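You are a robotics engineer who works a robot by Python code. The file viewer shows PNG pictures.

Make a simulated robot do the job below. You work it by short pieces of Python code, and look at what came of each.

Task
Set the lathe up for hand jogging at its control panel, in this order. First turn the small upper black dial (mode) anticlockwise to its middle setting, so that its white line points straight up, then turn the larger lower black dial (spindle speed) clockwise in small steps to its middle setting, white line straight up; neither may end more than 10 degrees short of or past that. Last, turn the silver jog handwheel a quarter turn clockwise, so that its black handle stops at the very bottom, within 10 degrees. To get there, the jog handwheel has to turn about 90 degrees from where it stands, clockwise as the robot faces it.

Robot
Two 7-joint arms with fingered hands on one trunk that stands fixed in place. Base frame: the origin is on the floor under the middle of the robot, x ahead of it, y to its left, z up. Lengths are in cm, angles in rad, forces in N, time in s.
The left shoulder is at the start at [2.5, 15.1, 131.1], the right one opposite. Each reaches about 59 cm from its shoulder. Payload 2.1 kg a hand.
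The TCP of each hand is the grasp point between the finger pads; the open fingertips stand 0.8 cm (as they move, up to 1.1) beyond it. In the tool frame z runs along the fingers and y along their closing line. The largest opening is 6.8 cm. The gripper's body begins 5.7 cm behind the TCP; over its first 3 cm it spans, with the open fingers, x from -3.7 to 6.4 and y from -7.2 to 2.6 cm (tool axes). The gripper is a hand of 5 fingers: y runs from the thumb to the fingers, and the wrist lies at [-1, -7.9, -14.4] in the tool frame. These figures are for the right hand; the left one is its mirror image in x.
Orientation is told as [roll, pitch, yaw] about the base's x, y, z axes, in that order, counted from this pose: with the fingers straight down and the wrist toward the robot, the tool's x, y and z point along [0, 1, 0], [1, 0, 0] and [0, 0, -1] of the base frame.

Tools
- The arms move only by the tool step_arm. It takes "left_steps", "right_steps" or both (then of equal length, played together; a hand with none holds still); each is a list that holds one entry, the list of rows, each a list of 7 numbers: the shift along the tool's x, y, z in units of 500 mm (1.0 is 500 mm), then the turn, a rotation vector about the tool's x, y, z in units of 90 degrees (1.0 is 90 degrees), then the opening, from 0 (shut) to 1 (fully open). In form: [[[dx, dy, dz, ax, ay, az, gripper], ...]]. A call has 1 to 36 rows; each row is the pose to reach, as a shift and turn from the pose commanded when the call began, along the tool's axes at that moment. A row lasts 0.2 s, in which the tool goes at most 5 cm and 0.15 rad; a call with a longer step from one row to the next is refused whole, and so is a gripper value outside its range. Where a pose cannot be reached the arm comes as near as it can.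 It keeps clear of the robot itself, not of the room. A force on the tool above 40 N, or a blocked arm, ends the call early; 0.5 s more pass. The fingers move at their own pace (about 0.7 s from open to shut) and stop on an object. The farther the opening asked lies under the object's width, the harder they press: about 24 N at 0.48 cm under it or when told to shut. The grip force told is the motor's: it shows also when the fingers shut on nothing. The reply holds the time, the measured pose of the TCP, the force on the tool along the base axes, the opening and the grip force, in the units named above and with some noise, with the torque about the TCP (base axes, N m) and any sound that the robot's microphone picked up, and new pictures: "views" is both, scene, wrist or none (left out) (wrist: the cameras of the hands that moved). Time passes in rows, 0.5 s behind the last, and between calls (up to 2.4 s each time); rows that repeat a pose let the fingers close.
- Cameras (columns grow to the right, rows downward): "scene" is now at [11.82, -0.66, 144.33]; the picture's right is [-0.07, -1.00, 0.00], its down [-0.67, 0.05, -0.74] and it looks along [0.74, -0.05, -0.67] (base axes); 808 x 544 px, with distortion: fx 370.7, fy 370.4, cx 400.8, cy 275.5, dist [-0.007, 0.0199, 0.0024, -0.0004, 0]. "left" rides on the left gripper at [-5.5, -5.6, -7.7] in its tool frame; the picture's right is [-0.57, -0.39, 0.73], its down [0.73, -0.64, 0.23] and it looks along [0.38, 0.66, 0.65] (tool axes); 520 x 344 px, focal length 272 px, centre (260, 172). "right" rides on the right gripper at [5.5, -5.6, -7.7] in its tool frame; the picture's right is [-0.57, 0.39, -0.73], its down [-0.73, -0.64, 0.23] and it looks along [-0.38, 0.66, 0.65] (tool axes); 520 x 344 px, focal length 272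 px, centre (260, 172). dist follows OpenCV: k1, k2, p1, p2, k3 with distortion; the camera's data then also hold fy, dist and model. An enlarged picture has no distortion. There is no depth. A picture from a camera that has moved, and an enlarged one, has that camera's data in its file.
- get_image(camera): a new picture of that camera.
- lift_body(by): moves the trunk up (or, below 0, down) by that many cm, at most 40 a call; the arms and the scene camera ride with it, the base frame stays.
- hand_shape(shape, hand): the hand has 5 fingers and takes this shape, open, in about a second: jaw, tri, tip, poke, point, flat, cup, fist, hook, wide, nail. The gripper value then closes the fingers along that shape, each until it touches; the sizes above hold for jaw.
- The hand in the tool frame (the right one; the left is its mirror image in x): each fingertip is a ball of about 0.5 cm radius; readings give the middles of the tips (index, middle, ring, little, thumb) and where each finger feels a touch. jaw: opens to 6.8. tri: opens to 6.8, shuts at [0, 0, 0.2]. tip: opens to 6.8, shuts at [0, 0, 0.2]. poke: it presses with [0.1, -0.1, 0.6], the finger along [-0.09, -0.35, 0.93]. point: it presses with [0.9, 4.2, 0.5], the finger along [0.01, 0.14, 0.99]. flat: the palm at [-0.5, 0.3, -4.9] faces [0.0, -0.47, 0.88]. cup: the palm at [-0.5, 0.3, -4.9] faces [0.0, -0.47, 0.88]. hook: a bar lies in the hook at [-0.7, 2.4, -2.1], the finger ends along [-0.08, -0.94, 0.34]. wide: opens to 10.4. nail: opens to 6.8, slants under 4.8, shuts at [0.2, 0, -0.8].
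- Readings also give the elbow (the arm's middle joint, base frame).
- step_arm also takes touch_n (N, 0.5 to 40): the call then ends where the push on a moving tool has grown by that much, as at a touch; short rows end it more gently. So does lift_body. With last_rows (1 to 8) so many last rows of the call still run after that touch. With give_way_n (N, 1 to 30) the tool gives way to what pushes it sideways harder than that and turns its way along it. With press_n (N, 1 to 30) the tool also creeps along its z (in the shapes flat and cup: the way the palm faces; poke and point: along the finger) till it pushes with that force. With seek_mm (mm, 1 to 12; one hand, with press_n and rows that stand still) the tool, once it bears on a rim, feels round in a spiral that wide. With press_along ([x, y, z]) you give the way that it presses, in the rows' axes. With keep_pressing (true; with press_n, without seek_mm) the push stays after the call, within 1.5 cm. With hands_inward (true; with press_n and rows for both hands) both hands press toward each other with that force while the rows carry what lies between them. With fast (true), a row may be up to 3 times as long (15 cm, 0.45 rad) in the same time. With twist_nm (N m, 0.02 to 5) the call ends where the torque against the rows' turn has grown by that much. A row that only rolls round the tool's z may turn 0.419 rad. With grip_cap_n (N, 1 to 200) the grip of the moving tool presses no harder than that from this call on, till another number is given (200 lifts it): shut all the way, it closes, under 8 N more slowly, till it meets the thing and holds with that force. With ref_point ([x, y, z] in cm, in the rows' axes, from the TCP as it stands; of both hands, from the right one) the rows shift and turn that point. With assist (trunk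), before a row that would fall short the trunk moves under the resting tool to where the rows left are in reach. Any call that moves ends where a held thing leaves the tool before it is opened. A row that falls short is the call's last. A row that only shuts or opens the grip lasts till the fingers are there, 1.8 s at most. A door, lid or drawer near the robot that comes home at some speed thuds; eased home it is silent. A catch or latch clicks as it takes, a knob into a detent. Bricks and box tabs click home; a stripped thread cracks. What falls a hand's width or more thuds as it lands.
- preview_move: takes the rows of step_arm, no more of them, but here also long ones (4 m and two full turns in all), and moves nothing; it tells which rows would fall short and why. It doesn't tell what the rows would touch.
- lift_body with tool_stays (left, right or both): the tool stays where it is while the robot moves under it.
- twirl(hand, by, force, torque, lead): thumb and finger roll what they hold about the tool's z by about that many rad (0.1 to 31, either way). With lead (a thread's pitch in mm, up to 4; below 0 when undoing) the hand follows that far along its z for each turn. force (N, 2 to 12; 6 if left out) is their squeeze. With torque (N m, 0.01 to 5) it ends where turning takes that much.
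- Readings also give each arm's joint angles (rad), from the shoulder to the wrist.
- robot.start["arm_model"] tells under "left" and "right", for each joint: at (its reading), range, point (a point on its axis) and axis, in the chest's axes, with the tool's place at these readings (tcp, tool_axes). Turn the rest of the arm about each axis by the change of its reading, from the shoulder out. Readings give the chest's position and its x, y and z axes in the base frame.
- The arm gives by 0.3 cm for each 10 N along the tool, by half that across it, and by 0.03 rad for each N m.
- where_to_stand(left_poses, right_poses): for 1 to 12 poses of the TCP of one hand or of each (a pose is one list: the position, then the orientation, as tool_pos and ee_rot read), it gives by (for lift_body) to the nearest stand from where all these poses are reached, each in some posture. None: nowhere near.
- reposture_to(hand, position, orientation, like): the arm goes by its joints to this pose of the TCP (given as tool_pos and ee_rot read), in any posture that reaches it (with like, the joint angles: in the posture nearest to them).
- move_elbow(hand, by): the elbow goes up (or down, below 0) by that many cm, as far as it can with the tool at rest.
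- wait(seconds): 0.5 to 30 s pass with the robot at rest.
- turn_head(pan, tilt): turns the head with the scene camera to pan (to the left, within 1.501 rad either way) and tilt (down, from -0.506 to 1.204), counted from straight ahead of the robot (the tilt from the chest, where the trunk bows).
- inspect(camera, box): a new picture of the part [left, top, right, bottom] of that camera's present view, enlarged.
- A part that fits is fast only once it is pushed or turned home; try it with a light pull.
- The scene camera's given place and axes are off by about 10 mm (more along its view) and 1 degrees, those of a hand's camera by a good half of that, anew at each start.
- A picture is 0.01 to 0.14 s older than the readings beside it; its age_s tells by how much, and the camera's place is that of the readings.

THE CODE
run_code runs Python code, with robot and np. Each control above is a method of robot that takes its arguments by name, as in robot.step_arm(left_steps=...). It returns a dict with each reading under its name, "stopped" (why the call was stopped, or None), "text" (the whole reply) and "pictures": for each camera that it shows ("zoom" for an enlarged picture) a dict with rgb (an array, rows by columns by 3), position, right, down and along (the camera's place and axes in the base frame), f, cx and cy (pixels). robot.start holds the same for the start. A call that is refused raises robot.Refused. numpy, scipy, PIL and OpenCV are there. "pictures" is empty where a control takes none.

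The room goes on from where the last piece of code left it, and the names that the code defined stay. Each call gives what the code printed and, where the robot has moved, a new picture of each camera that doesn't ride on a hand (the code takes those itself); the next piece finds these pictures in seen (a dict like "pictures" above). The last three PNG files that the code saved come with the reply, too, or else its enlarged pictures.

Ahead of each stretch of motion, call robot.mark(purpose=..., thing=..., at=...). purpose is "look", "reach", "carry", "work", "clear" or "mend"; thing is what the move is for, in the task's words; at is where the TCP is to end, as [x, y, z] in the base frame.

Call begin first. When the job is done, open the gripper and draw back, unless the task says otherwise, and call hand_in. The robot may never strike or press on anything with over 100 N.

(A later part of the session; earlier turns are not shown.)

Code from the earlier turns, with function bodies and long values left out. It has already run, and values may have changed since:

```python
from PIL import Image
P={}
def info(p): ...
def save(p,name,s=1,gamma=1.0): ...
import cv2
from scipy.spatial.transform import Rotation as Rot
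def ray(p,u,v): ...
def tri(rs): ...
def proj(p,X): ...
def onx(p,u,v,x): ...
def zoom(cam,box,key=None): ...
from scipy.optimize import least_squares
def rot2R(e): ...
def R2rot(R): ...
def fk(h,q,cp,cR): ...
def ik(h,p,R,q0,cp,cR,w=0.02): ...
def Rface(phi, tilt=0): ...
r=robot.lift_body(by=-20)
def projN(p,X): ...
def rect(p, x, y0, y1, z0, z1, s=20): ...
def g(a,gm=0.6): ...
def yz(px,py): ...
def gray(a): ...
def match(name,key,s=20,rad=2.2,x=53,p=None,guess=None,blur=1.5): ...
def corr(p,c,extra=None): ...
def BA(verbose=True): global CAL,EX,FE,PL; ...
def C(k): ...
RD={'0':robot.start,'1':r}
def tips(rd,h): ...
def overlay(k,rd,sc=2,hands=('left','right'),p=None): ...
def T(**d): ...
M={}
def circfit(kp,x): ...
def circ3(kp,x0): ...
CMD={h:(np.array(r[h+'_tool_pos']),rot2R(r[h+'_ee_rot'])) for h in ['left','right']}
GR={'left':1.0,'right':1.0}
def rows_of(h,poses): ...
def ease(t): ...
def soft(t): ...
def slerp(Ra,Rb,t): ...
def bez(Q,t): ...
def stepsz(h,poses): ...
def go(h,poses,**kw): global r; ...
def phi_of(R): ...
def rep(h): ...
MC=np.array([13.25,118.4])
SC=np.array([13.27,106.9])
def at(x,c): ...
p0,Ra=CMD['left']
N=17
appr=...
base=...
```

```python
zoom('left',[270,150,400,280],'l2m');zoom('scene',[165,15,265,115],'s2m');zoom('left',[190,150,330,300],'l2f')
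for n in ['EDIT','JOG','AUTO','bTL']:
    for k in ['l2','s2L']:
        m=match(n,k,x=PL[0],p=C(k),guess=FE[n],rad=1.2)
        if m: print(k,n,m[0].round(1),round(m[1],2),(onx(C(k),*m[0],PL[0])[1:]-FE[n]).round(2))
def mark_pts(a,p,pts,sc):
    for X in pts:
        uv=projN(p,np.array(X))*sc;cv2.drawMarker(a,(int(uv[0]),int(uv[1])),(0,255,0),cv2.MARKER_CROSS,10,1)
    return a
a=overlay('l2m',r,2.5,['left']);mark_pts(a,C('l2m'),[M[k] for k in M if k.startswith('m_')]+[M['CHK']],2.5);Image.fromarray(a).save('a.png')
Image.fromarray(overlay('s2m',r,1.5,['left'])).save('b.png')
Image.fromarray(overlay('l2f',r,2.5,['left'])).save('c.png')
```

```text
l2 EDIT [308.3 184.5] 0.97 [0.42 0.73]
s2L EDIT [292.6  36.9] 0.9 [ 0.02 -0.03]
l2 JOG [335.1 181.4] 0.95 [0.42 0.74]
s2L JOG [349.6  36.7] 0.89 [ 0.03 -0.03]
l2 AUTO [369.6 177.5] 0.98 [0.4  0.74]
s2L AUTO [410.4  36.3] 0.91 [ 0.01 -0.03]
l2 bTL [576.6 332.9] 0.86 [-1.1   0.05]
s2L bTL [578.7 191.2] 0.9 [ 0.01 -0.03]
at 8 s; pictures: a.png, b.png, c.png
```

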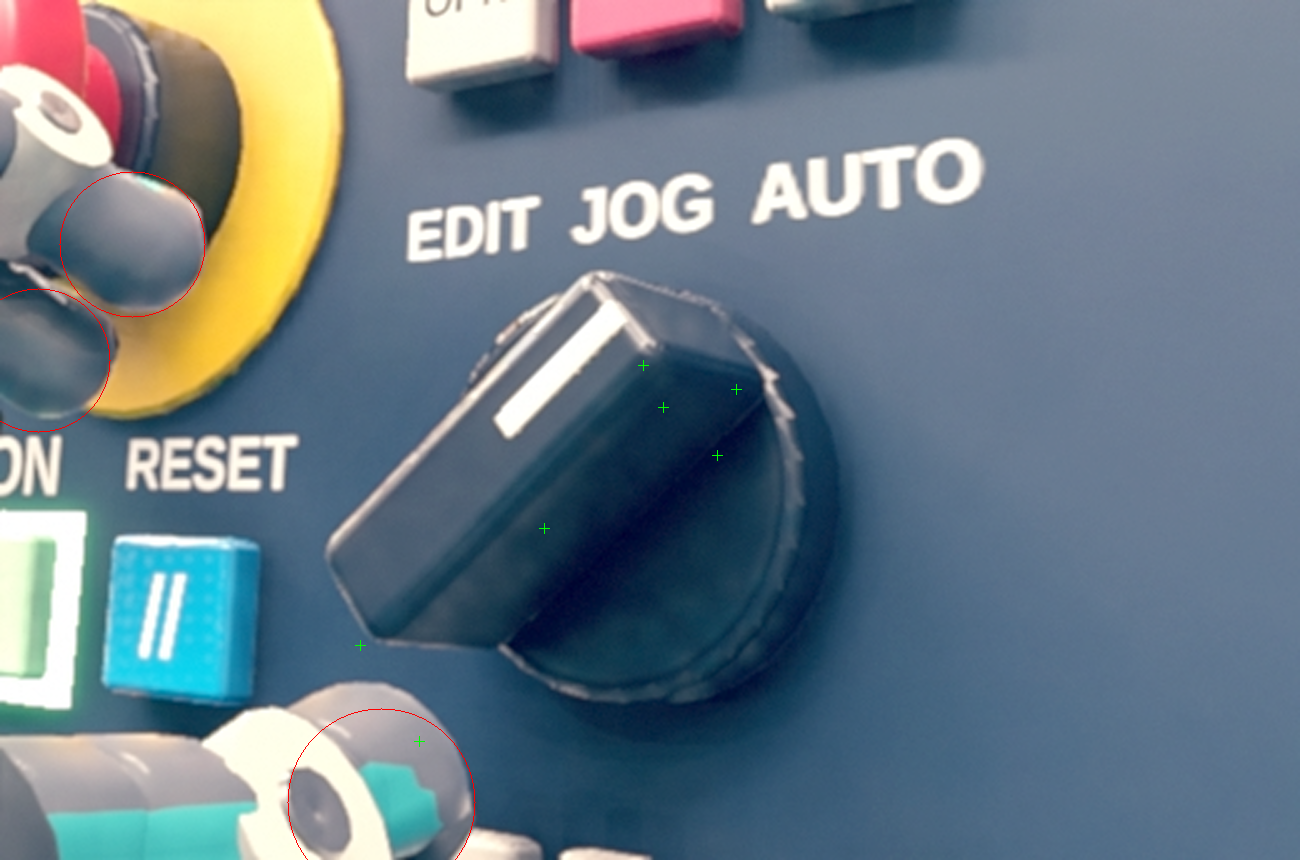

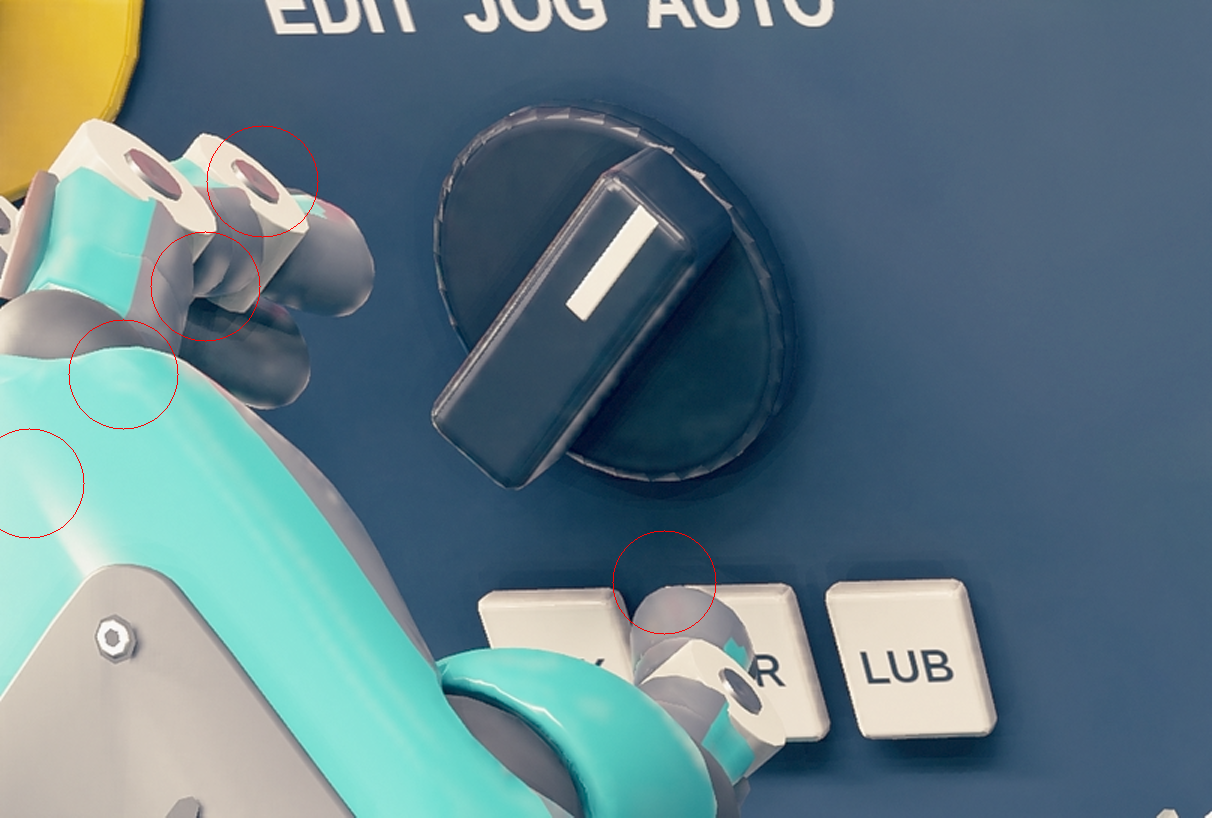

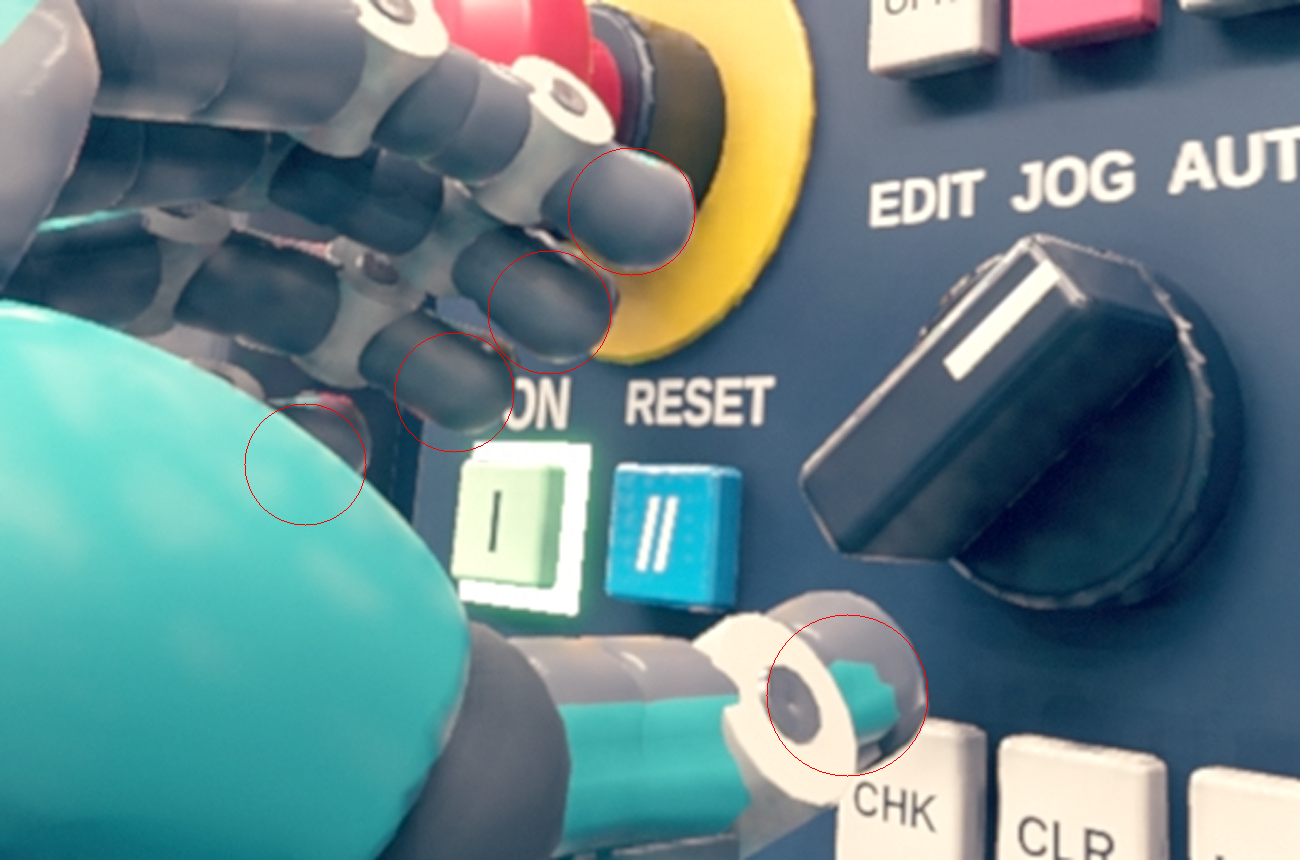

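```python
def PX(n): y,z=FE[n];return np.array([PL[0]+PL[1]*y+PL[2]*(z-110),y,z])
M['CLR']=(M['CHK']+M['LUB'])/2
MOUNT={'left':CAL[1].copy(),'right':CAL[2].copy()}
def relfit(h,rd,panel_obs,tip_hand,tip_scene,freeM=True,show=True):
    # panel frame = my fit. Unknown: error of the told tool pose (dp, dr) and the camera mount
    pt=np.array(rd[h+'_tool_pos']);Rt=rot2R(rd[h+'_ee_rot']);ft=np.array(rd[h+'_fingertips'])
    m0=MOUNT[h]
    def cams(v,k):
        q=corr(P[k],v[6:]);D=Rot.from_rotvec(v[3:6]).as_matrix()
        q['position']=pt+v[:3]+D@(q['position']-pt)
        for a in ['right','down','along']: q[a]=D@q[a]
        return q
    def f(v):
        D=Rot.from_rotvec(v[3:6]).as_matrix();res=[]
        def err(q,X,uv,sg):
            d=(X-q['position'])@q['along'];return list((projN(q,X)-uv)*d/q['f']/sg)
        for k,X,uv in panel_obs: res+=err(cams(v,k),np.array(X),np.array(uv),.04)
        for k,i,uv in tip_hand: res+=err(cams(v,k),pt+v[:3]+D@Rt@ft[i],np.array(uv),.07)
        for k,i,uv in tip_scene: res+=err(C(k),pt+v[:3]+D@Rt@ft[i],np.array(uv),.09)
        res+=list(v[:3]/.7)+list(v[3:6]/.012)+list((v[6:]-m0)/(np.array([.25,.25,.35,.006,.006,.006])*(1 if freeM else .15)))
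        return np.array(res)
    s=least_squares(f,np.r_[np.zeros(6),m0],x_scale='jac')
    sd=np.sqrt(np.diag(np.linalg.inv(s.jac.T@s.jac)))
    if show: print('dp',s.x[:3].round(2),sd[:3].round(2),'dr deg',np.degrees(s.x[3:6]).round(2),'mount',s.x[6:].round(3));print('res',s.fun[:-12].round(1))
    return s.x,(lambda k:cams(s.x,k))
po=[('l2',PX(n),match(n,'l2',x=PL[0],p=C('l2'),guess=FE[n],rad=1.2)[0]) for n in ['EDIT','JOG','AUTO']]
po+=[('l2m',M[n],np.array(uv)/2.5) for n,uv in dict(m_lineOut=(617,310),m_lineIn=(502,428),m_tailL=(328,548),m_headL=(598,275),m_headR=(655,347)).items()]
po+=[('l2',M[n],np.array(uv)/2) for n,uv in dict(CHK=(607,582),CLR=(666,596),LUB=(738,610)).items()]
th=[('l2f',i,np.array(uv)/2.5) for i,uv in {0:(634,210),1:(556,303),2:(460,378),4:(842,672)}.items()]
ts=[('s2m',i,np.array(uv)/1.5) for i,uv in {0:(320,260),1:(255,355),4:(690,643)}.items()]
v,cf=relfit('left',r,po,th,ts)
v2,_=relfit('left',r,po,th,[])
```

```text
dp [ 0.3  -0.09 -0.6 ] [0.09 0.07 0.03] dr deg [0.45 0.02 0.35] mount [ 0.205 -0.055 -0.278 -0.001  0.001 -0.002]
res [ 0.   0.3  0.1  0.  -0.1 -0.3 -0.3 -0.4  0.1  0.2  0.   0.9 -0.3 -1.1
  2.   0.8 -0.7 -0.  -0.3 -0.8  0.   0.1 -0.2 -0.3 -0.3  0.3  0.   0.6
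 -0.3 -0.1 -0.6 -0.8  0.2 -0.1  1.3 -0.1]
dp [ 0.22 -0.22 -0.59] [0.14 0.15 0.05] dr deg [0.36 0.08 0.47] mount [ 0.195 -0.018 -0.142 -0.     0.001 -0.001]
res [ 0.1  0.3  0.1 -0.  -0.1 -0.3 -0.5 -0.3 -0.   0.3  0.   1.  -0.4 -1.
  1.8  0.9 -0.6 -0.1 -0.3 -0.8 -0.   0.2 -0.  -0.7 -0.2  0.1  0.   0.4
  0.2  0.1]
at 8 s; pictures: none, as the robot has not moved
```

```python
MOUNT['left']=v[6:].copy()
DP=np.array([0.28,-0.12,-0.6])
CMD['left']=(np.array(r['left_tool_pos']),CMD['left'][1])
p0,Ra=CMD['left'];pg=at(49.5,MC)-DP
robot.mark(purpose='reach',thing='mode dial',at=pg.round(2).tolist())
N=8
path=[(bez([p0,[p0[0]+1,pg[1],pg[2]],[p0[0]+2,pg[1],pg[2]],pg],soft(i/N)),Rface(-41),0.45-0.1*i/N) for i in range(1,N+1)]
go('left',path,touch_n=6)
if r['stopped'] is None:
    go('left',[(pg,Rface(-41),0.0)],grip_cap_n=20,views='wrist')
    RD['3']=r;P['l3']=r['pictures']['left']
    zoom('left',[190,130,350,300],'l3f');zoom('scene',[165,5,275,115],'s3m')
    save(P['l3f'],'a.png',2,.7);save(P['s3m'],'b.png',1,.7)
```

```text
stopped: None
time_s: 9.9
left_tool_pos: [49.19, 13.33, 119.01]
left_ee_rot: [-1.569, -0.857, 1.566]
left_force: [-0.2, 1.1, -0.1]
left_ft_torque: [0.01, -0.02, 0.0]
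left_opening: 2.3
left_gripper_force: 0.0
left_shape: jaw
left_fingertips: [[-0.33, 1.62, 0.33], [0.71, 1.68, 0.12], [1.86, 1.72, -0.04], [2.8, 1.81, -0.77], [0.04, -1.64, 0.2]]
left_joint angles: [1.45, 0.597, -1.227, 1.744, -0.592, -1.443, 2.182]
left_elbow: [22.8, 25.55, 107.9]
left joints allow a turn about the tool's z of: [6.109, -2.793]
chest position: [2.41, -0.08, 111.12]
phi -40.9 z axis [ 1.    -0.003 -0.001]
stopped: None
time_s: 11.8
left_tool_pos: [49.15, 13.37, 118.9]
left_ee_rot: [-1.567, -0.858, 1.561]
left_force: [-1.2, -1.3, 0.5]
left_mean force: [-0.46, -0.18, 0.13]
left_ft_torque: [0.04, 0.03, -0.04]
left_opening: 0.06
left_gripper_force: 20.4
left_shape: jaw
left_fingertips: [[-0.57, 0.53, 0.25], [0.44, 0.6, 0.11], [1.79, 0.51, 0.1], [2.87, -0.03, -0.78], [-0.09, -0.87, 0.3]]
left_touch: [[-0.56, 0.33, 0.31], [0.46, 0.3, 0.21], [1.48, 0.35, -0.03], -, [-0.12, -0.79, 0.17]]
left_joint angles: [1.45, 0.599, -1.227, 1.747, -0.59, -1.443, 2.182]
left_elbow: [23.1, 25.79, 107.86]
left joints allow a turn about the tool's z of: [6.109, -2.793]
chest position: [2.44, -0.07, 111.11]
phi -40.8 z axis [ 1.    -0.007 -0.002]
at 12 s; pictures: scene, a.png, b.png
```

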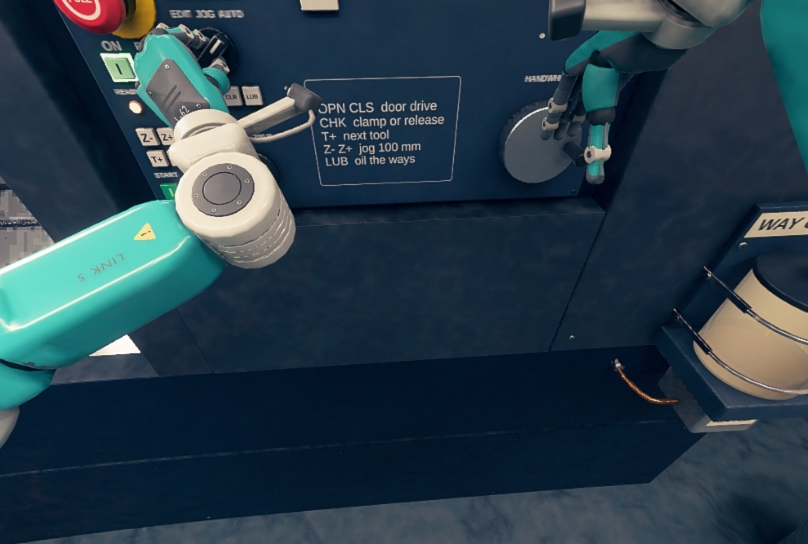

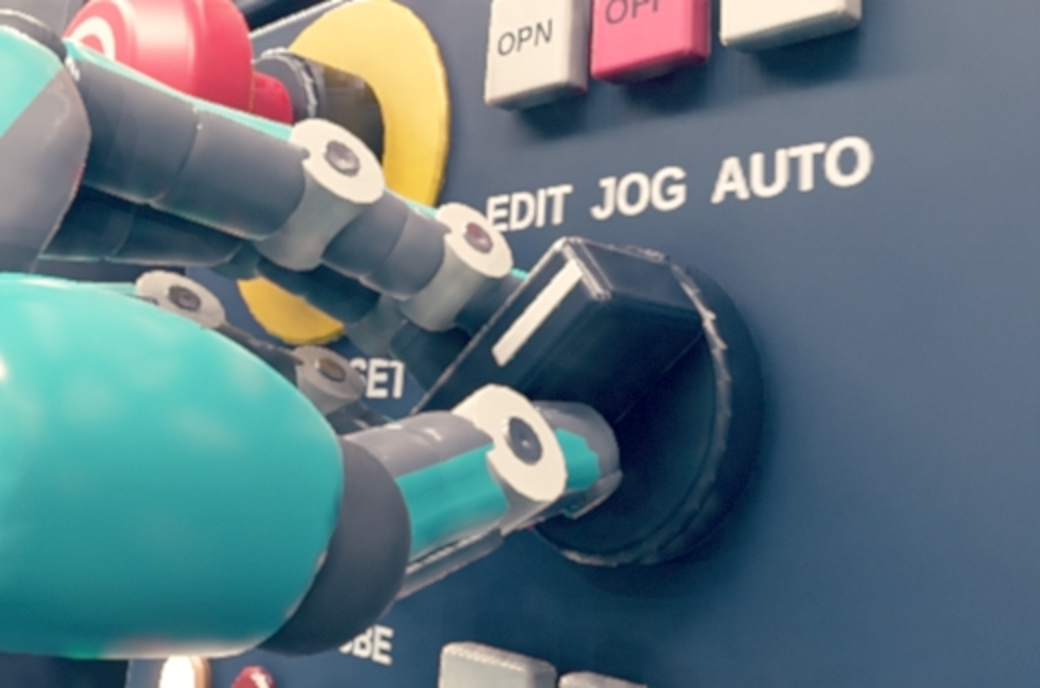

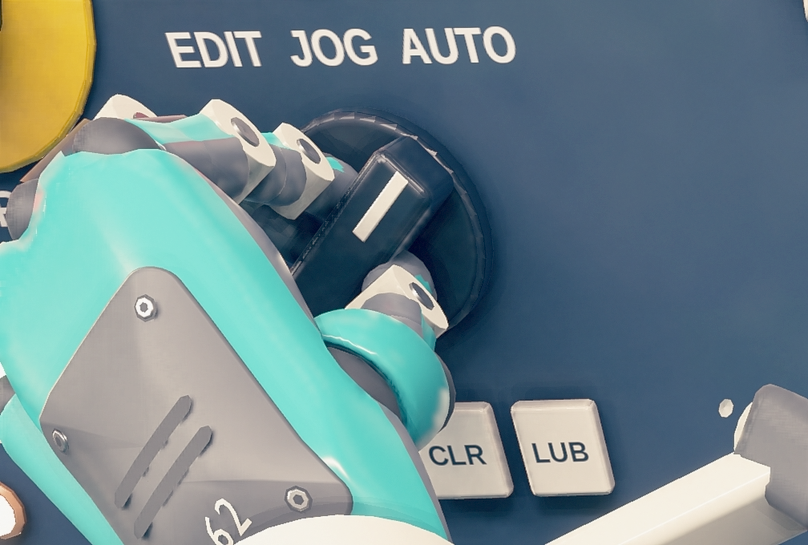

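```python
def Cm(k,h): return corr(P[k],MOUNT[h])
po=[]
for n in ['JOG','AUTO']:
    m=match(n,'l3f',x=PL[0],p=Cm('l3f','left'),guess=FE[n]-DP[1:],rad=1.0);print(n,m[0],m[1]);po.append(('l3f',PX(n),m[0]))
po+=[('l3f',M[n],np.array(uv)/2) for n,uv in dict(m_lineOut=(577,270),m_lineIn=(497,357),m_headL=(563,239),m_headR=(602,298)).items()]
v3,cf3=relfit('left',r,po,[],[],freeM=False)
Rt=rot2R(r['left_ee_rot']);print('axis in tool',(Rt.T@(at(49.8,MC)-v3[:3]-np.array(r['left_tool_pos']))).round(2))
def dial_angle(p,uvo,uvi,cen,x=48.95):
    a=onx(p,*uvo,x)[1:];b=onx(p,*uvi,x)[1:]
    f=lambda d:round(float(np.degrees(np.arctan2(-d[0],d[1]))),1)
    return f(a-b),f(a-cen),a.round(2),b.round(2)
print(dial_angle(C('s3m'),(403,177),(358,237),MC))
```

```text
JOG [322.21464829  95.92366415] 0.9141792058944702
AUTO [399.62420962  85.33145858] 0.9291491508483887
dp [ 0.11 -0.   -0.66] [0.14 0.12 0.05] dr deg [-0.21 -0.02  0.44] mount [ 0.205 -0.053 -0.279 -0.001  0.001 -0.002]
res [-0.3  0.1 -0.5  0.1 -0.8 -0.8 -0.4  0.5  0.4 -0.6  1.6  0.8]
axis in tool [-0.19  0.04  0.54]
(50.1, 49.8, array([ 12.02, 119.44]), array([ 13.  , 118.62]))
at 12 s; pictures: none, as the robot has not moved
```

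```python
def turn_path(h,axis_tool,degs,gp):
    p0,Ra=CMD[h];c=p0+Ra@np.array([axis_tool[0],axis_tool[1],0]);out=[]
    for d in degs:
        D=Rot.from_euler('x',d,degrees=True).as_matrix();out.append((c+D@(p0-c),D@Ra,gp))
    return out
N=11
path=turn_path('left',(-0.17,-0.12),[-50*soft(i/N) for i in range(1,N+1)],0.0)
print(stepsz('left',path))
robot.mark(purpose='work',thing='mode dial',at=path[-1][0].round(2).tolist())
go('left',path,twist_nm=0.8,views='wrist')
RD['4']=r;P['l4']=r['pictures']['left']
zoom('left',[190,130,350,300],'l4f');zoom('scene',[165,5,275,115],'s4m')
save(P['l4f'],'a.png',2,.7);save(P['s4m'],'b.png',1,.7)
```

```text
[0.022 0.104]
stopped: None
time_s: 14.7
left_tool_pos: [49.24, 13.33, 118.85]
left_ee_rot: [-1.566, 0.021, 1.572]
left_force: [-3.5, -1.1, -0.6]
left_ft_torque: [0.02, 0.02, -0.04]
left_opening: 0.11
left_gripper_force: 20.0
left_shape: jaw
left_fingertips: [[-0.46, 0.47, 0.29], [0.42, 0.62, 0.23], [1.77, 0.32, -0.04], [2.87, -0.03, -0.78], [0.04, -0.86, 0.11]]
left_touch: [[-0.39, 0.3, 0.26], [0.48, 0.48, 0.27], [1.62, 0.29, 0.04], -, [-0.07, -0.53, 0.2]]
left_joint angles: [1.41, 0.311, -0.883, 1.621, -0.368, -1.761, 2.543]
left_elbow: [24.89, 19.87, 107.02]
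left joints allow a turn about the tool's z of: [6.283, -1.92]
chest position: [2.51, -0.03, 110.97]
phi -91.2 z axis [ 1.     0.001 -0.005]
at 15 s; pictures: scene, a.png, b.png
```

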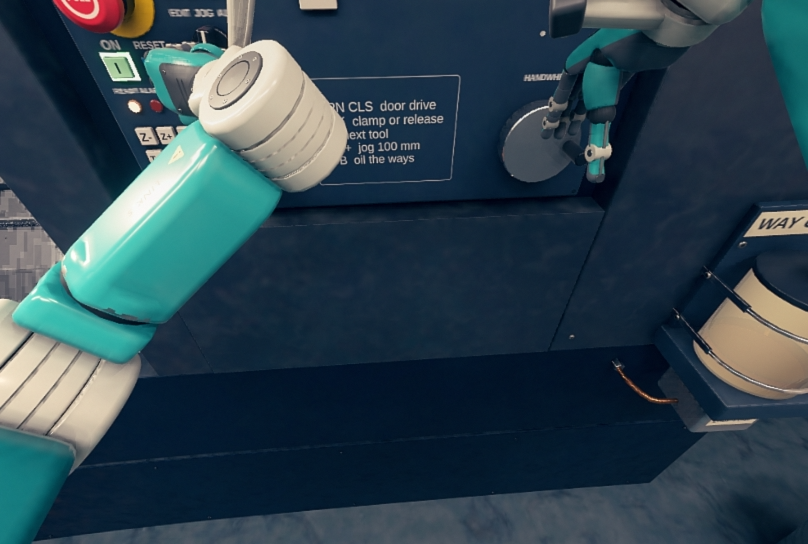

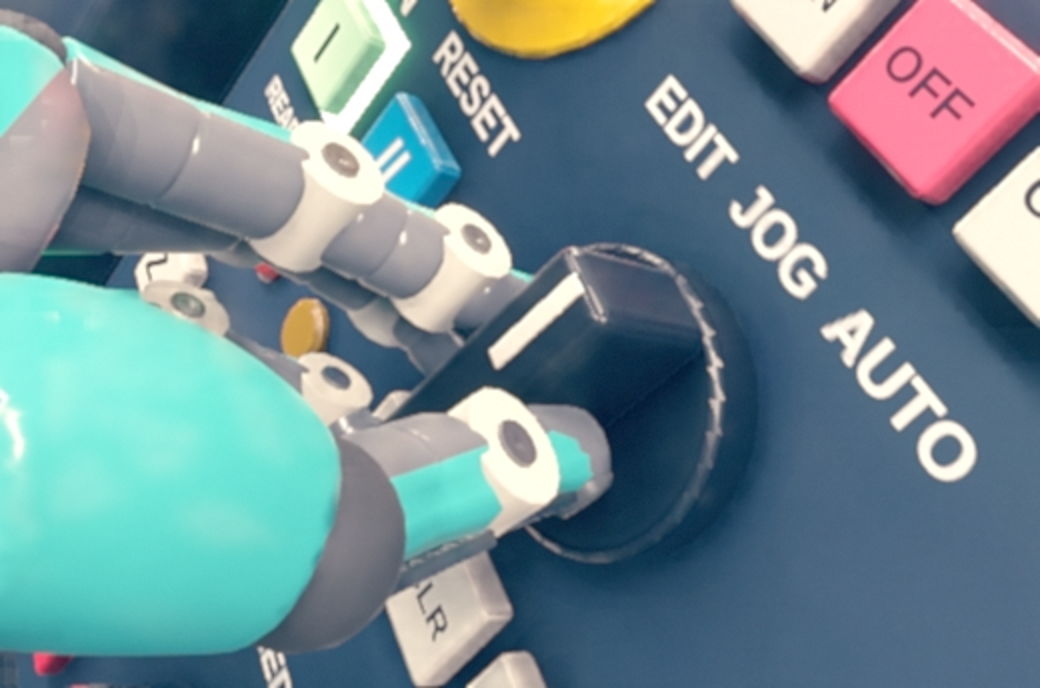

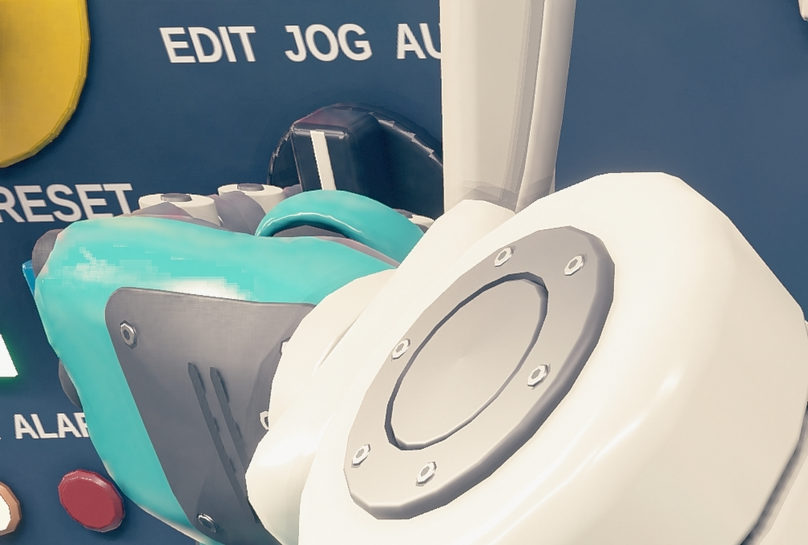

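```python
print(r['text'])
print(dial_angle(C('s4m'),(317,131),(329,189),MC))
po=[]
for n in ['EDIT','JOG','AUTO']:
    m=match(n,'l4f',x=PL[0],p=Cm('l4f','left'),guess=FE[n]-DP[1:],rad=1.0);print(n,m[0],m[1]);po.append(('l4f',PX(n),m[0]))
po.append(('l4f',M['CLR'],np.array((425,608))/2))
po.append(('l4f',at(48.96,MC+[-0.02,0.33]),np.array((495,361))/2))
v4,cf4=relfit('left',r,po,[],[],freeM=False)
print(dial_angle(cf4('l4f'),(579/2,283/2),(495/2,361/2),MC))
```

```text
time_s: 14.7
left_tool_pos: [49.24, 13.33, 118.85]
left_ee_rot: [-1.566, 0.021, 1.572]
left_force: [-3.5, -1.1, -0.6]
left_ft_torque: [0.02, 0.02, -0.04]
left_opening: 0.11
left_gripper_force: 20.0
left_shape: jaw
left_fingertips: [[-0.46, 0.47, 0.29], [0.42, 0.62, 0.23], [1.77, 0.32, -0.04], [2.87, -0.03, -0.78], [0.04, -0.86, 0.11]]
left_touch: [[-0.39, 0.3, 0.26], [0.48, 0.48, 0.27], [1.62, 0.29, 0.04], -, [-0.07, -0.53, 0.2]]
left_joint angles: [1.41, 0.311, -0.883, 1.621, -0.368, -1.761, 2.543]
left_elbow: [24.89, 19.87, 107.02]
right_tool_pos: [38.91, -14.5, 113.96]
right_ee_rot: [-0.001, 0.002, 0.001]
right_force: [-0.1, -0.5, 0.8]
right_ft_torque: [-0.01, 0.02, -0.04]
right_opening: 6.76
right_gripper_force: 0.1
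right_shape: jaw
right_fingertips: [[0.38, 3.77, 0.27], [-0.69, 3.88, 0.26], [-1.83, 3.9, -0.02], [-2.82, 3.66, -1.19], [0.0, -3.87, 0.09]]
right_joint angles: [1.672, 0.606, -0.714, 1.676, 1.058, -2.025, 0.723]
right_elbow: [22.83, -26.34, 113.35]
left joints allow a turn about the tool's z of: [6.283, -1.92]
trunk travel left (down, up): [-35.0, 55.4]
chest position: [2.51, -0.03, 110.97]
chest axes: [[0.996, 0.0, -0.089], [0.0, 1.0, 0.0007], [0.089, -0.0007, 0.996]]
head pan, tilt: [-0.068, 0.726]
(6.3, 5.9, array([ 13.08, 120.01]), array([ 13.17, 119.23]))
EDIT [345.62900451  64.58477153] 0.9405324459075928
JOG [391.2261172  123.19974293] 0.9238610863685608
AUTO [452.84628592 201.65239036] 0.9315942525863647
dp [ 0.16 -0.   -0.66] [0.08 0.06 0.06] dr deg [ 0.73 -0.3   0.12] mount [ 0.205 -0.054 -0.276 -0.     0.001 -0.002]
res [-0.3  0.3  0.3  0.2  0.7  0.1  0.2 -1.  -0.9  0.5]
(6.2, 6.3, array([ 13.07, 120.01]), array([ 13.2 , 118.79]))
at 15 s; pictures: none, as the robot has not moved
```

```python
path=turn_path('left',(-0.17,-0.12),[-3.5,-6.5],0.0)
robot.mark(purpose='work',thing='mode dial',at=path[-1][0].round(2).tolist())
go('left',path,twist_nm=0.8,views='wrist')
RD['5']=r;P['l5']=r['pictures']['left']
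zoom('left',[190,130,350,300],'l5f');zoom('scene',[165,5,275,115],'s5m')
save(P['l5f'],'a.png',2,.7);save(P['s5m'],'b.png',1,.7)
```

```text
stopped: None
time_s: 15.5
left_tool_pos: [49.22, 13.32, 118.81]
left_ee_rot: [-1.57, 0.132, 1.568]
left_force: [-1.8, -0.4, -0.7]
left_ft_torque: [0.0, 0.02, -0.02]
left_opening: 0.05
left_gripper_force: 19.6
left_shape: jaw
left_fingertips: [[-0.46, 0.47, 0.29], [0.46, 0.7, 0.18], [1.77, 0.32, -0.04], [2.87, -0.03, -0.78], [-0.04, -0.81, 0.3]]
left_touch: [[-0.43, 0.36, 0.32], [0.45, 0.49, 0.18], [1.51, 0.23, 0.25], -, [-0.07, -0.59, 0.31]]
left_joint angles: [1.401, 0.278, -0.827, 1.613, -0.351, -1.785, 2.588]
left_elbow: [25.07, 19.2, 107.14]
left joints allow a turn about the tool's z of: [6.283, -1.745]
chest position: [2.56, -0.03, 110.97]
heard: click
phi -97.6 z axis [ 1.    -0.003 -0.001]
at 16 s; pictures: scene, a.png, b.png
```

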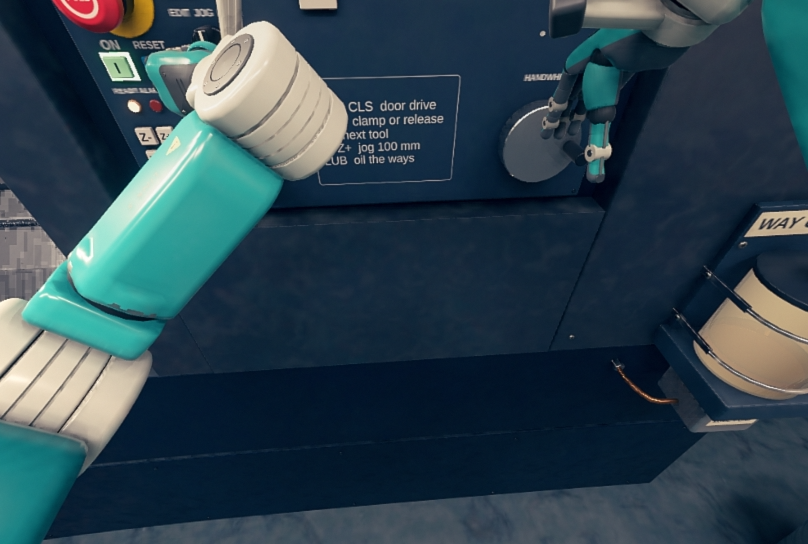

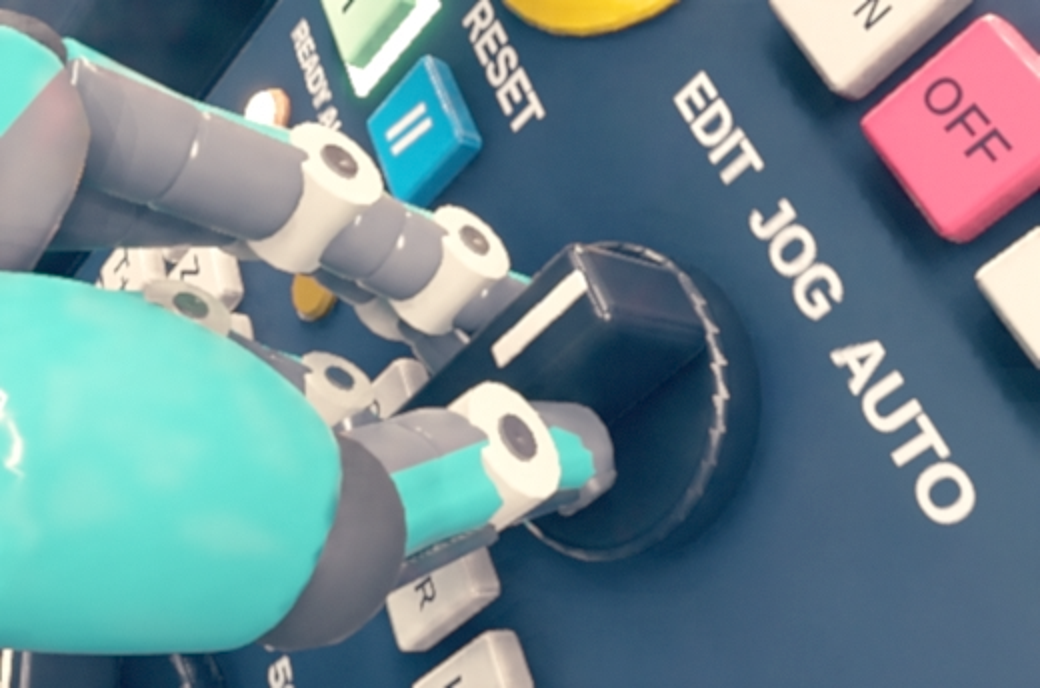

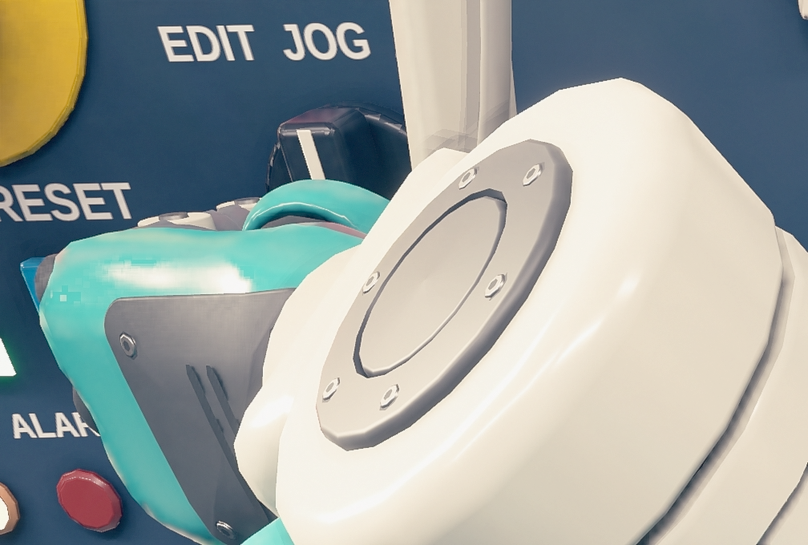

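```python
print(dial_angle(C('s5m'),(303,129),(317,179),MC))
DP=np.array([0.18,-0.03,-0.65])
p0,Ra=CMD['left'];pe=at(46.2,SC)-DP;ph0=phi_of(Ra)
N=14
path=[]
for i in range(1,N+1):
    t=soft(i/N)
    path.append((bez([p0,p0+[-5.5,0,0],p0+[-6,0,-3],pe+[-2.5,0,0],pe],t),Rface(ph0+(-160-ph0)*soft((i-2)/(N-2))),0.42))
print(stepsz('left',path));print(np.array([p for p,_,_ in path]).round(1))
pv=robot.preview_move(left_steps=[rows_of('left',path+[(at(49.5,SC)-DP,Rface(-160),.4),(at(49.5,SC)-DP,Rface(-120),.4),(at(49.5,SC)-DP,Rface(-80),.4)])]);print(pv['text'])
if 'every row' in pv['text']:
    robot.mark(purpose='clear',thing='mode dial',at=p0.round(2).tolist())
    go('left',[(p0,Ra,0.42)])
    robot.mark(purpose='reach',thing='spindle speed dial',at=(at(49.5,SC)-DP).round(2).tolist())
    go('left',path,views='wrist')
    RD['6']=r;P['l6']=r['pictures']['left']
    zoom('left',[230,110,420,310],'l6f');zoom('scene',[120,0,340,230],'s6L')
    save(P['l6'],'a.png',2,.7);save(P['l6f'],'b.png',2,.7);save(P['s6L'],'c.png',1,.7)
```

```text
(1.8, -0.5, array([ 13.26, 120.02]), array([ 13.28, 119.35]))
[1.631 0.119]
[[ 48.4  13.3 118.8]
 [ 47.4  13.3 118.7]
 [ 46.5  13.3 118.4]
 [ 45.5  13.3 117.8]
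 [ 44.8  13.3 116.9]
 [ 44.3  13.3 115.7]
 [ 44.   13.3 114.2]
 [ 43.9  13.3 112.6]
 [ 44.1  13.3 111. ]
 [ 44.4  13.3 109.6]
 [ 44.8  13.3 108.6]
 [ 45.2  13.3 107.9]
 [ 45.6  13.3 107.6]
 [ 46.   13.3 107.6]]
every row is in reach
left fingertips at the last pose, as now bent (base frame): [[49.6, 13.7, 108.0], [49.5, 14.1, 107.3], [49.3, 13.9, 105.8], [48.5, 13.8, 104.7], [49.6, 12.5, 107.4]]
stopped: None
time_s: 17.0
left_tool_pos: [49.09, 13.38, 119.02]
left_ee_rot: [-1.573, 0.13, 1.571]
left_force: [-0.2, 0.5, -0.9]
left_mean force: [-0.56, -0.42, -3.3]
left_ft_torque: [0.01, -0.02, -0.02]
left_opening: 2.91
left_gripper_force: 0.1
left_shape: jaw
left_fingertips: [[-0.4, 1.87, 0.11], [0.66, 1.84, 0.33], [1.82, 1.99, -0.04], [2.74, 2.02, -0.81], [0.0, -2.0, 0.12]]
left_joint angles: [1.405, 0.278, -0.827, 1.607, -0.351, -1.782, 2.587]
left_elbow: [25.24, 19.1, 107.18]
left joints allow a turn about the tool's z of: [6.283, -1.745]
chest position: [2.51, -0.01, 110.98]
phi -97.4 z axis [1.    0.    0.002]
stopped: None
time_s: 20.2
left_tool_pos: [45.94, 13.44, 107.52]
left_ee_rot: [-1.586, 1.217, 1.554]
left_force: [-0.1, 0.7, -0.7]
left_ft_torque: [0.0, 0.02, 0.0]
left_opening: 2.91
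left_gripper_force: 0.0
left_shape: jaw
left_fingertips: [[-0.4, 1.87, 0.11], [0.66, 1.84, 0.33], [1.76, 1.9, 0.02], [2.74, 2.02, -0.81], [0.0, -2.0, 0.12]]
left_joint angles: [0.878, -0.035, -0.216, 1.944, -0.281, -1.817, 2.998]
left_elbow: [21.3, 13.55, 97.31]
left joints allow a turn about the tool's z of: [4.887, -0.698]
chest position: [2.34, -0.16, 111.15]
phi -159.7 z axis [ 1.    -0.003  0.005]
at 20 s; pictures: scene, a.png, b.png, c.png
```

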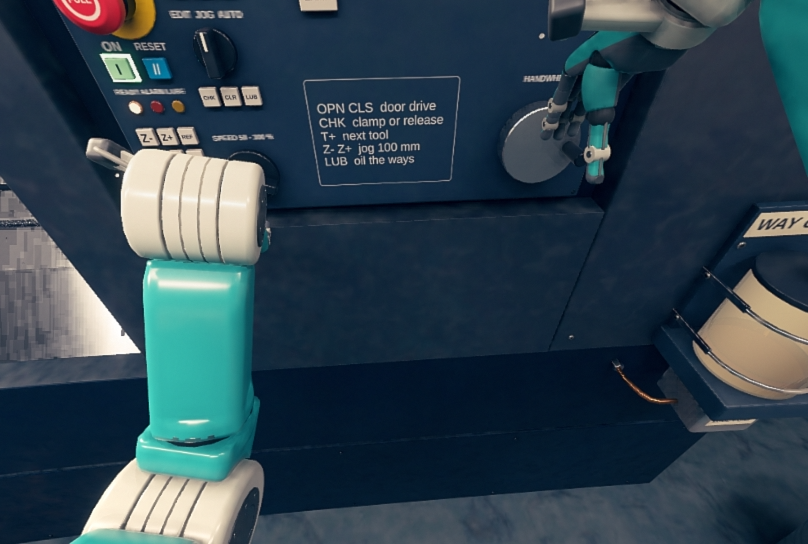

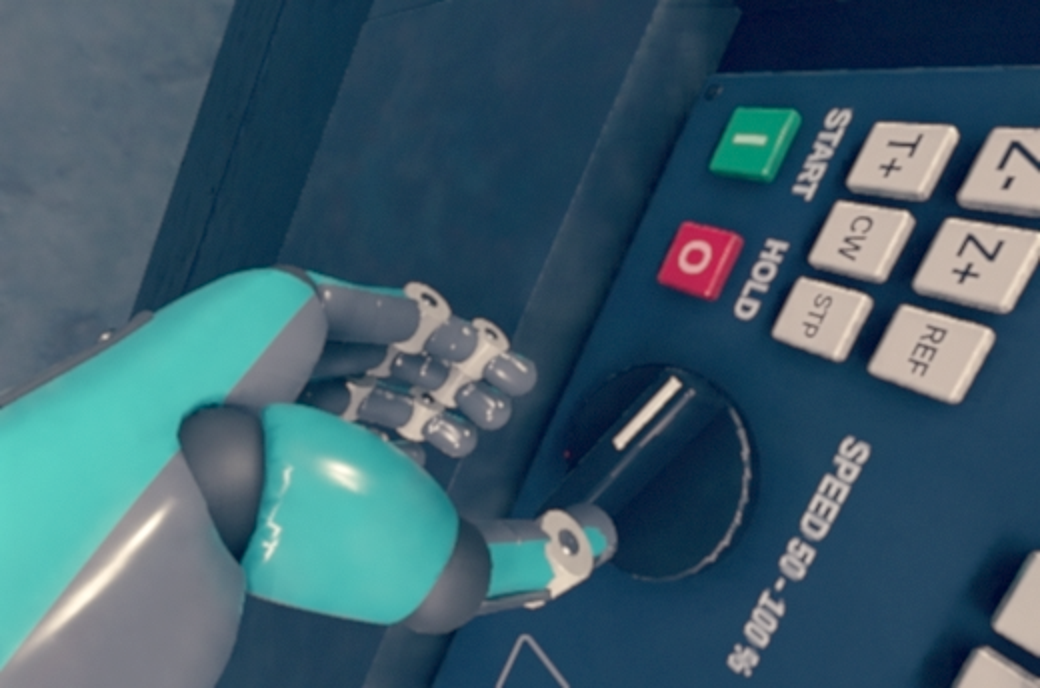

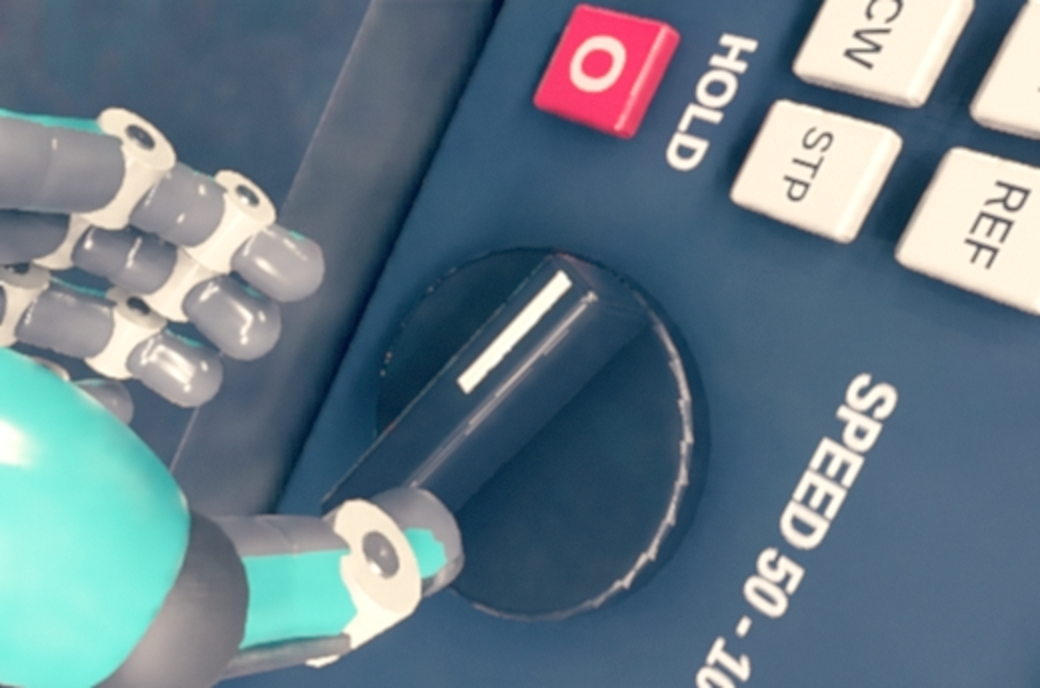

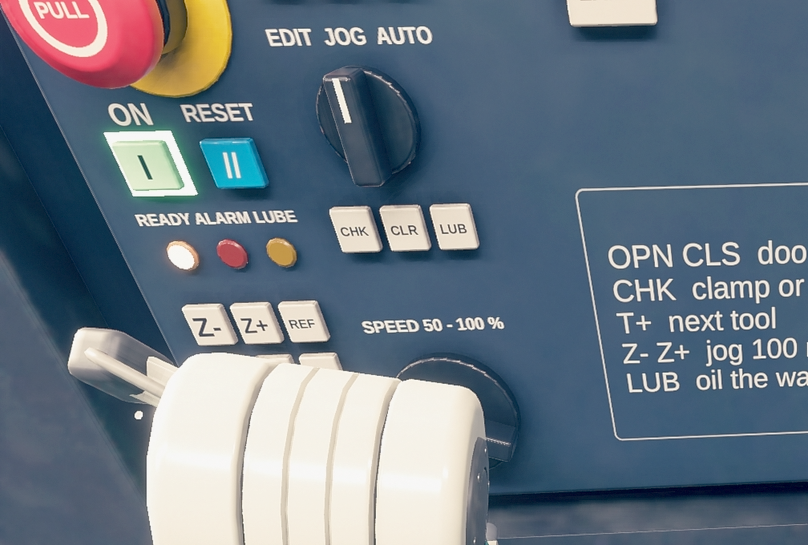

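```python
print('mode',dial_angle(C('s6L'),(336,78),(348,122),MC))
po=[]
for n in ['START','HOLDt','SPEED','bBL']:
    m=match(n,'l6',x=PL[0],p=Cm('l6','left'),guess=FE[n]-DP[1:],rad=0.9)
    if m: print(n,m[0],m[1])
    if m and m[1]>.8 and m[0][1]<340: po.append(('l6',PX(n),m[0]))
po+=[('l6f',M[n],np.array(uv)/2) for n,uv in dict(s_lineOut=(566,276),s_lineIn=(463,387),HOLD=(598,64),STP=(808,166),s_BL=(556,254)).items()]
v6,cf6=relfit('left',r,po,[],[],freeM=False)
print(dial_angle(cf6('l6f'),(566/2,276/2),(463/2,387/2),SC))
```

```text
mode (2.1, 1.5, array([ 13.21, 120.02]), array([ 13.26, 118.75]))
START [409.41511369  76.42463536] 0.9680444598197937
HOLDt [377.46460144 140.72923856] 0.9697071313858032
SPEED [396.91591871 279.85687175] 0.9537695050239563
bBL [262.70302919 317.72348204] 0.6823390126228333
dp [ 0.1  -0.07 -0.35] [0.09 0.05 0.08] dr deg [ 0.08 -0.14  0.22] mount [ 0.205 -0.055 -0.277 -0.001  0.001 -0.002]
res [ 0.3  0.2  0.3 -0.1 -0.   0.1 -0.3  0.6  0.4 -0.2  0.  -0.1 -0.5 -0.7
 -0.2  0.2]
(-70.8, -69.7, array([ 15.76, 107.82]), array([ 13.74, 107.12]))
at 20 s; pictures: none, as the robot has not moved
```

```python
DP=v6[:3].copy()
CMD['left']=((np.array(r['left_tool_pos'])+CMD['left'][0])/2,CMD['left'][1])
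p0,Ra=CMD['left'];pg=at(49.5,SC)-DP
robot.mark(purpose='reach',thing='spindle speed dial',at=pg.round(2).tolist())
N=7
path=[(bez([p0,[p0[0]+1,pg[1],pg[2]],[p0[0]+2,pg[1],pg[2]],pg],soft(i/N)),Rface(-160),0.42-0.08*i/N) for i in range(1,N+1)]
go('left',path,touch_n=6)
if r['stopped'] is None:
    go('left',[(pg,Rface(-160),0.0)],grip_cap_n=20,views='wrist')
    RD['7']=r;P['l7']=r['pictures']['left']
    zoom('left',[190,90,420,320],'l7f')
    save(P['l7'],'a.png',2,.7);save(P['l7f'],'b.png',2,.7)
```

```text
stopped: None
time_s: 23.0
left_tool_pos: [49.31, 13.19, 107.27]
left_ee_rot: [-1.585, 1.217, 1.554]
left_force: [-0.2, 0.3, 0.5]
left_ft_torque: [0.01, -0.01, 0.01]
left_opening: 2.17
left_gripper_force: 0.0
left_shape: jaw
left_fingertips: [[-0.43, 1.56, 0.31], [0.68, 1.63, 0.23], [1.8, 1.69, 0.02], [2.76, 1.79, -0.77], [-0.02, -1.78, 0.22]]
left_joint angles: [0.949, -0.049, -0.192, 1.731, -0.272, -1.677, 3.016]
left_elbow: [22.17, 13.35, 98.62]
left joints allow a turn about the tool's z of: [4.887, -0.698]
chest position: [2.35, -0.16, 111.15]
phi -159.7 z axis [ 1.    -0.003  0.005]
stopped: None
time_s: 24.8
left_tool_pos: [49.33, 13.3, 107.26]
left_ee_rot: [-1.587, 1.212, 1.555]
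left_force: [-1.5, 1.2, -0.1]
left_mean force: [-0.6, 0.39, 0.03]
left_ft_torque: [0.14, -0.04, 0.01]
left_opening: 0.0
left_gripper_force: 20.0
left_shape: jaw
left_fingertips: [[-0.31, 0.5, 0.39], [0.86, 0.65, 0.15], [1.8, 0.55, 0.04], [2.82, 0.5, -0.9], [0.02, -0.9, 0.21]]
left_touch: [[-0.37, 0.29, 0.42], [0.85, 0.33, 0.17], [1.76, 0.29, 0.0], [2.77, 0.38, -0.64], [-0.05, -0.67, 0.27]]
left_joint angles: [0.946, -0.049, -0.194, 1.731, -0.276, -1.674, 3.016]
left_elbow: [21.91, 13.73, 98.69]
left joints allow a turn about the tool's z of: [4.887, -0.698]
chest position: [2.36, -0.11, 111.15]
phi -159.4 z axis [ 1.    -0.001  0.006]
at 25 s; pictures: scene, a.png, b.png
```

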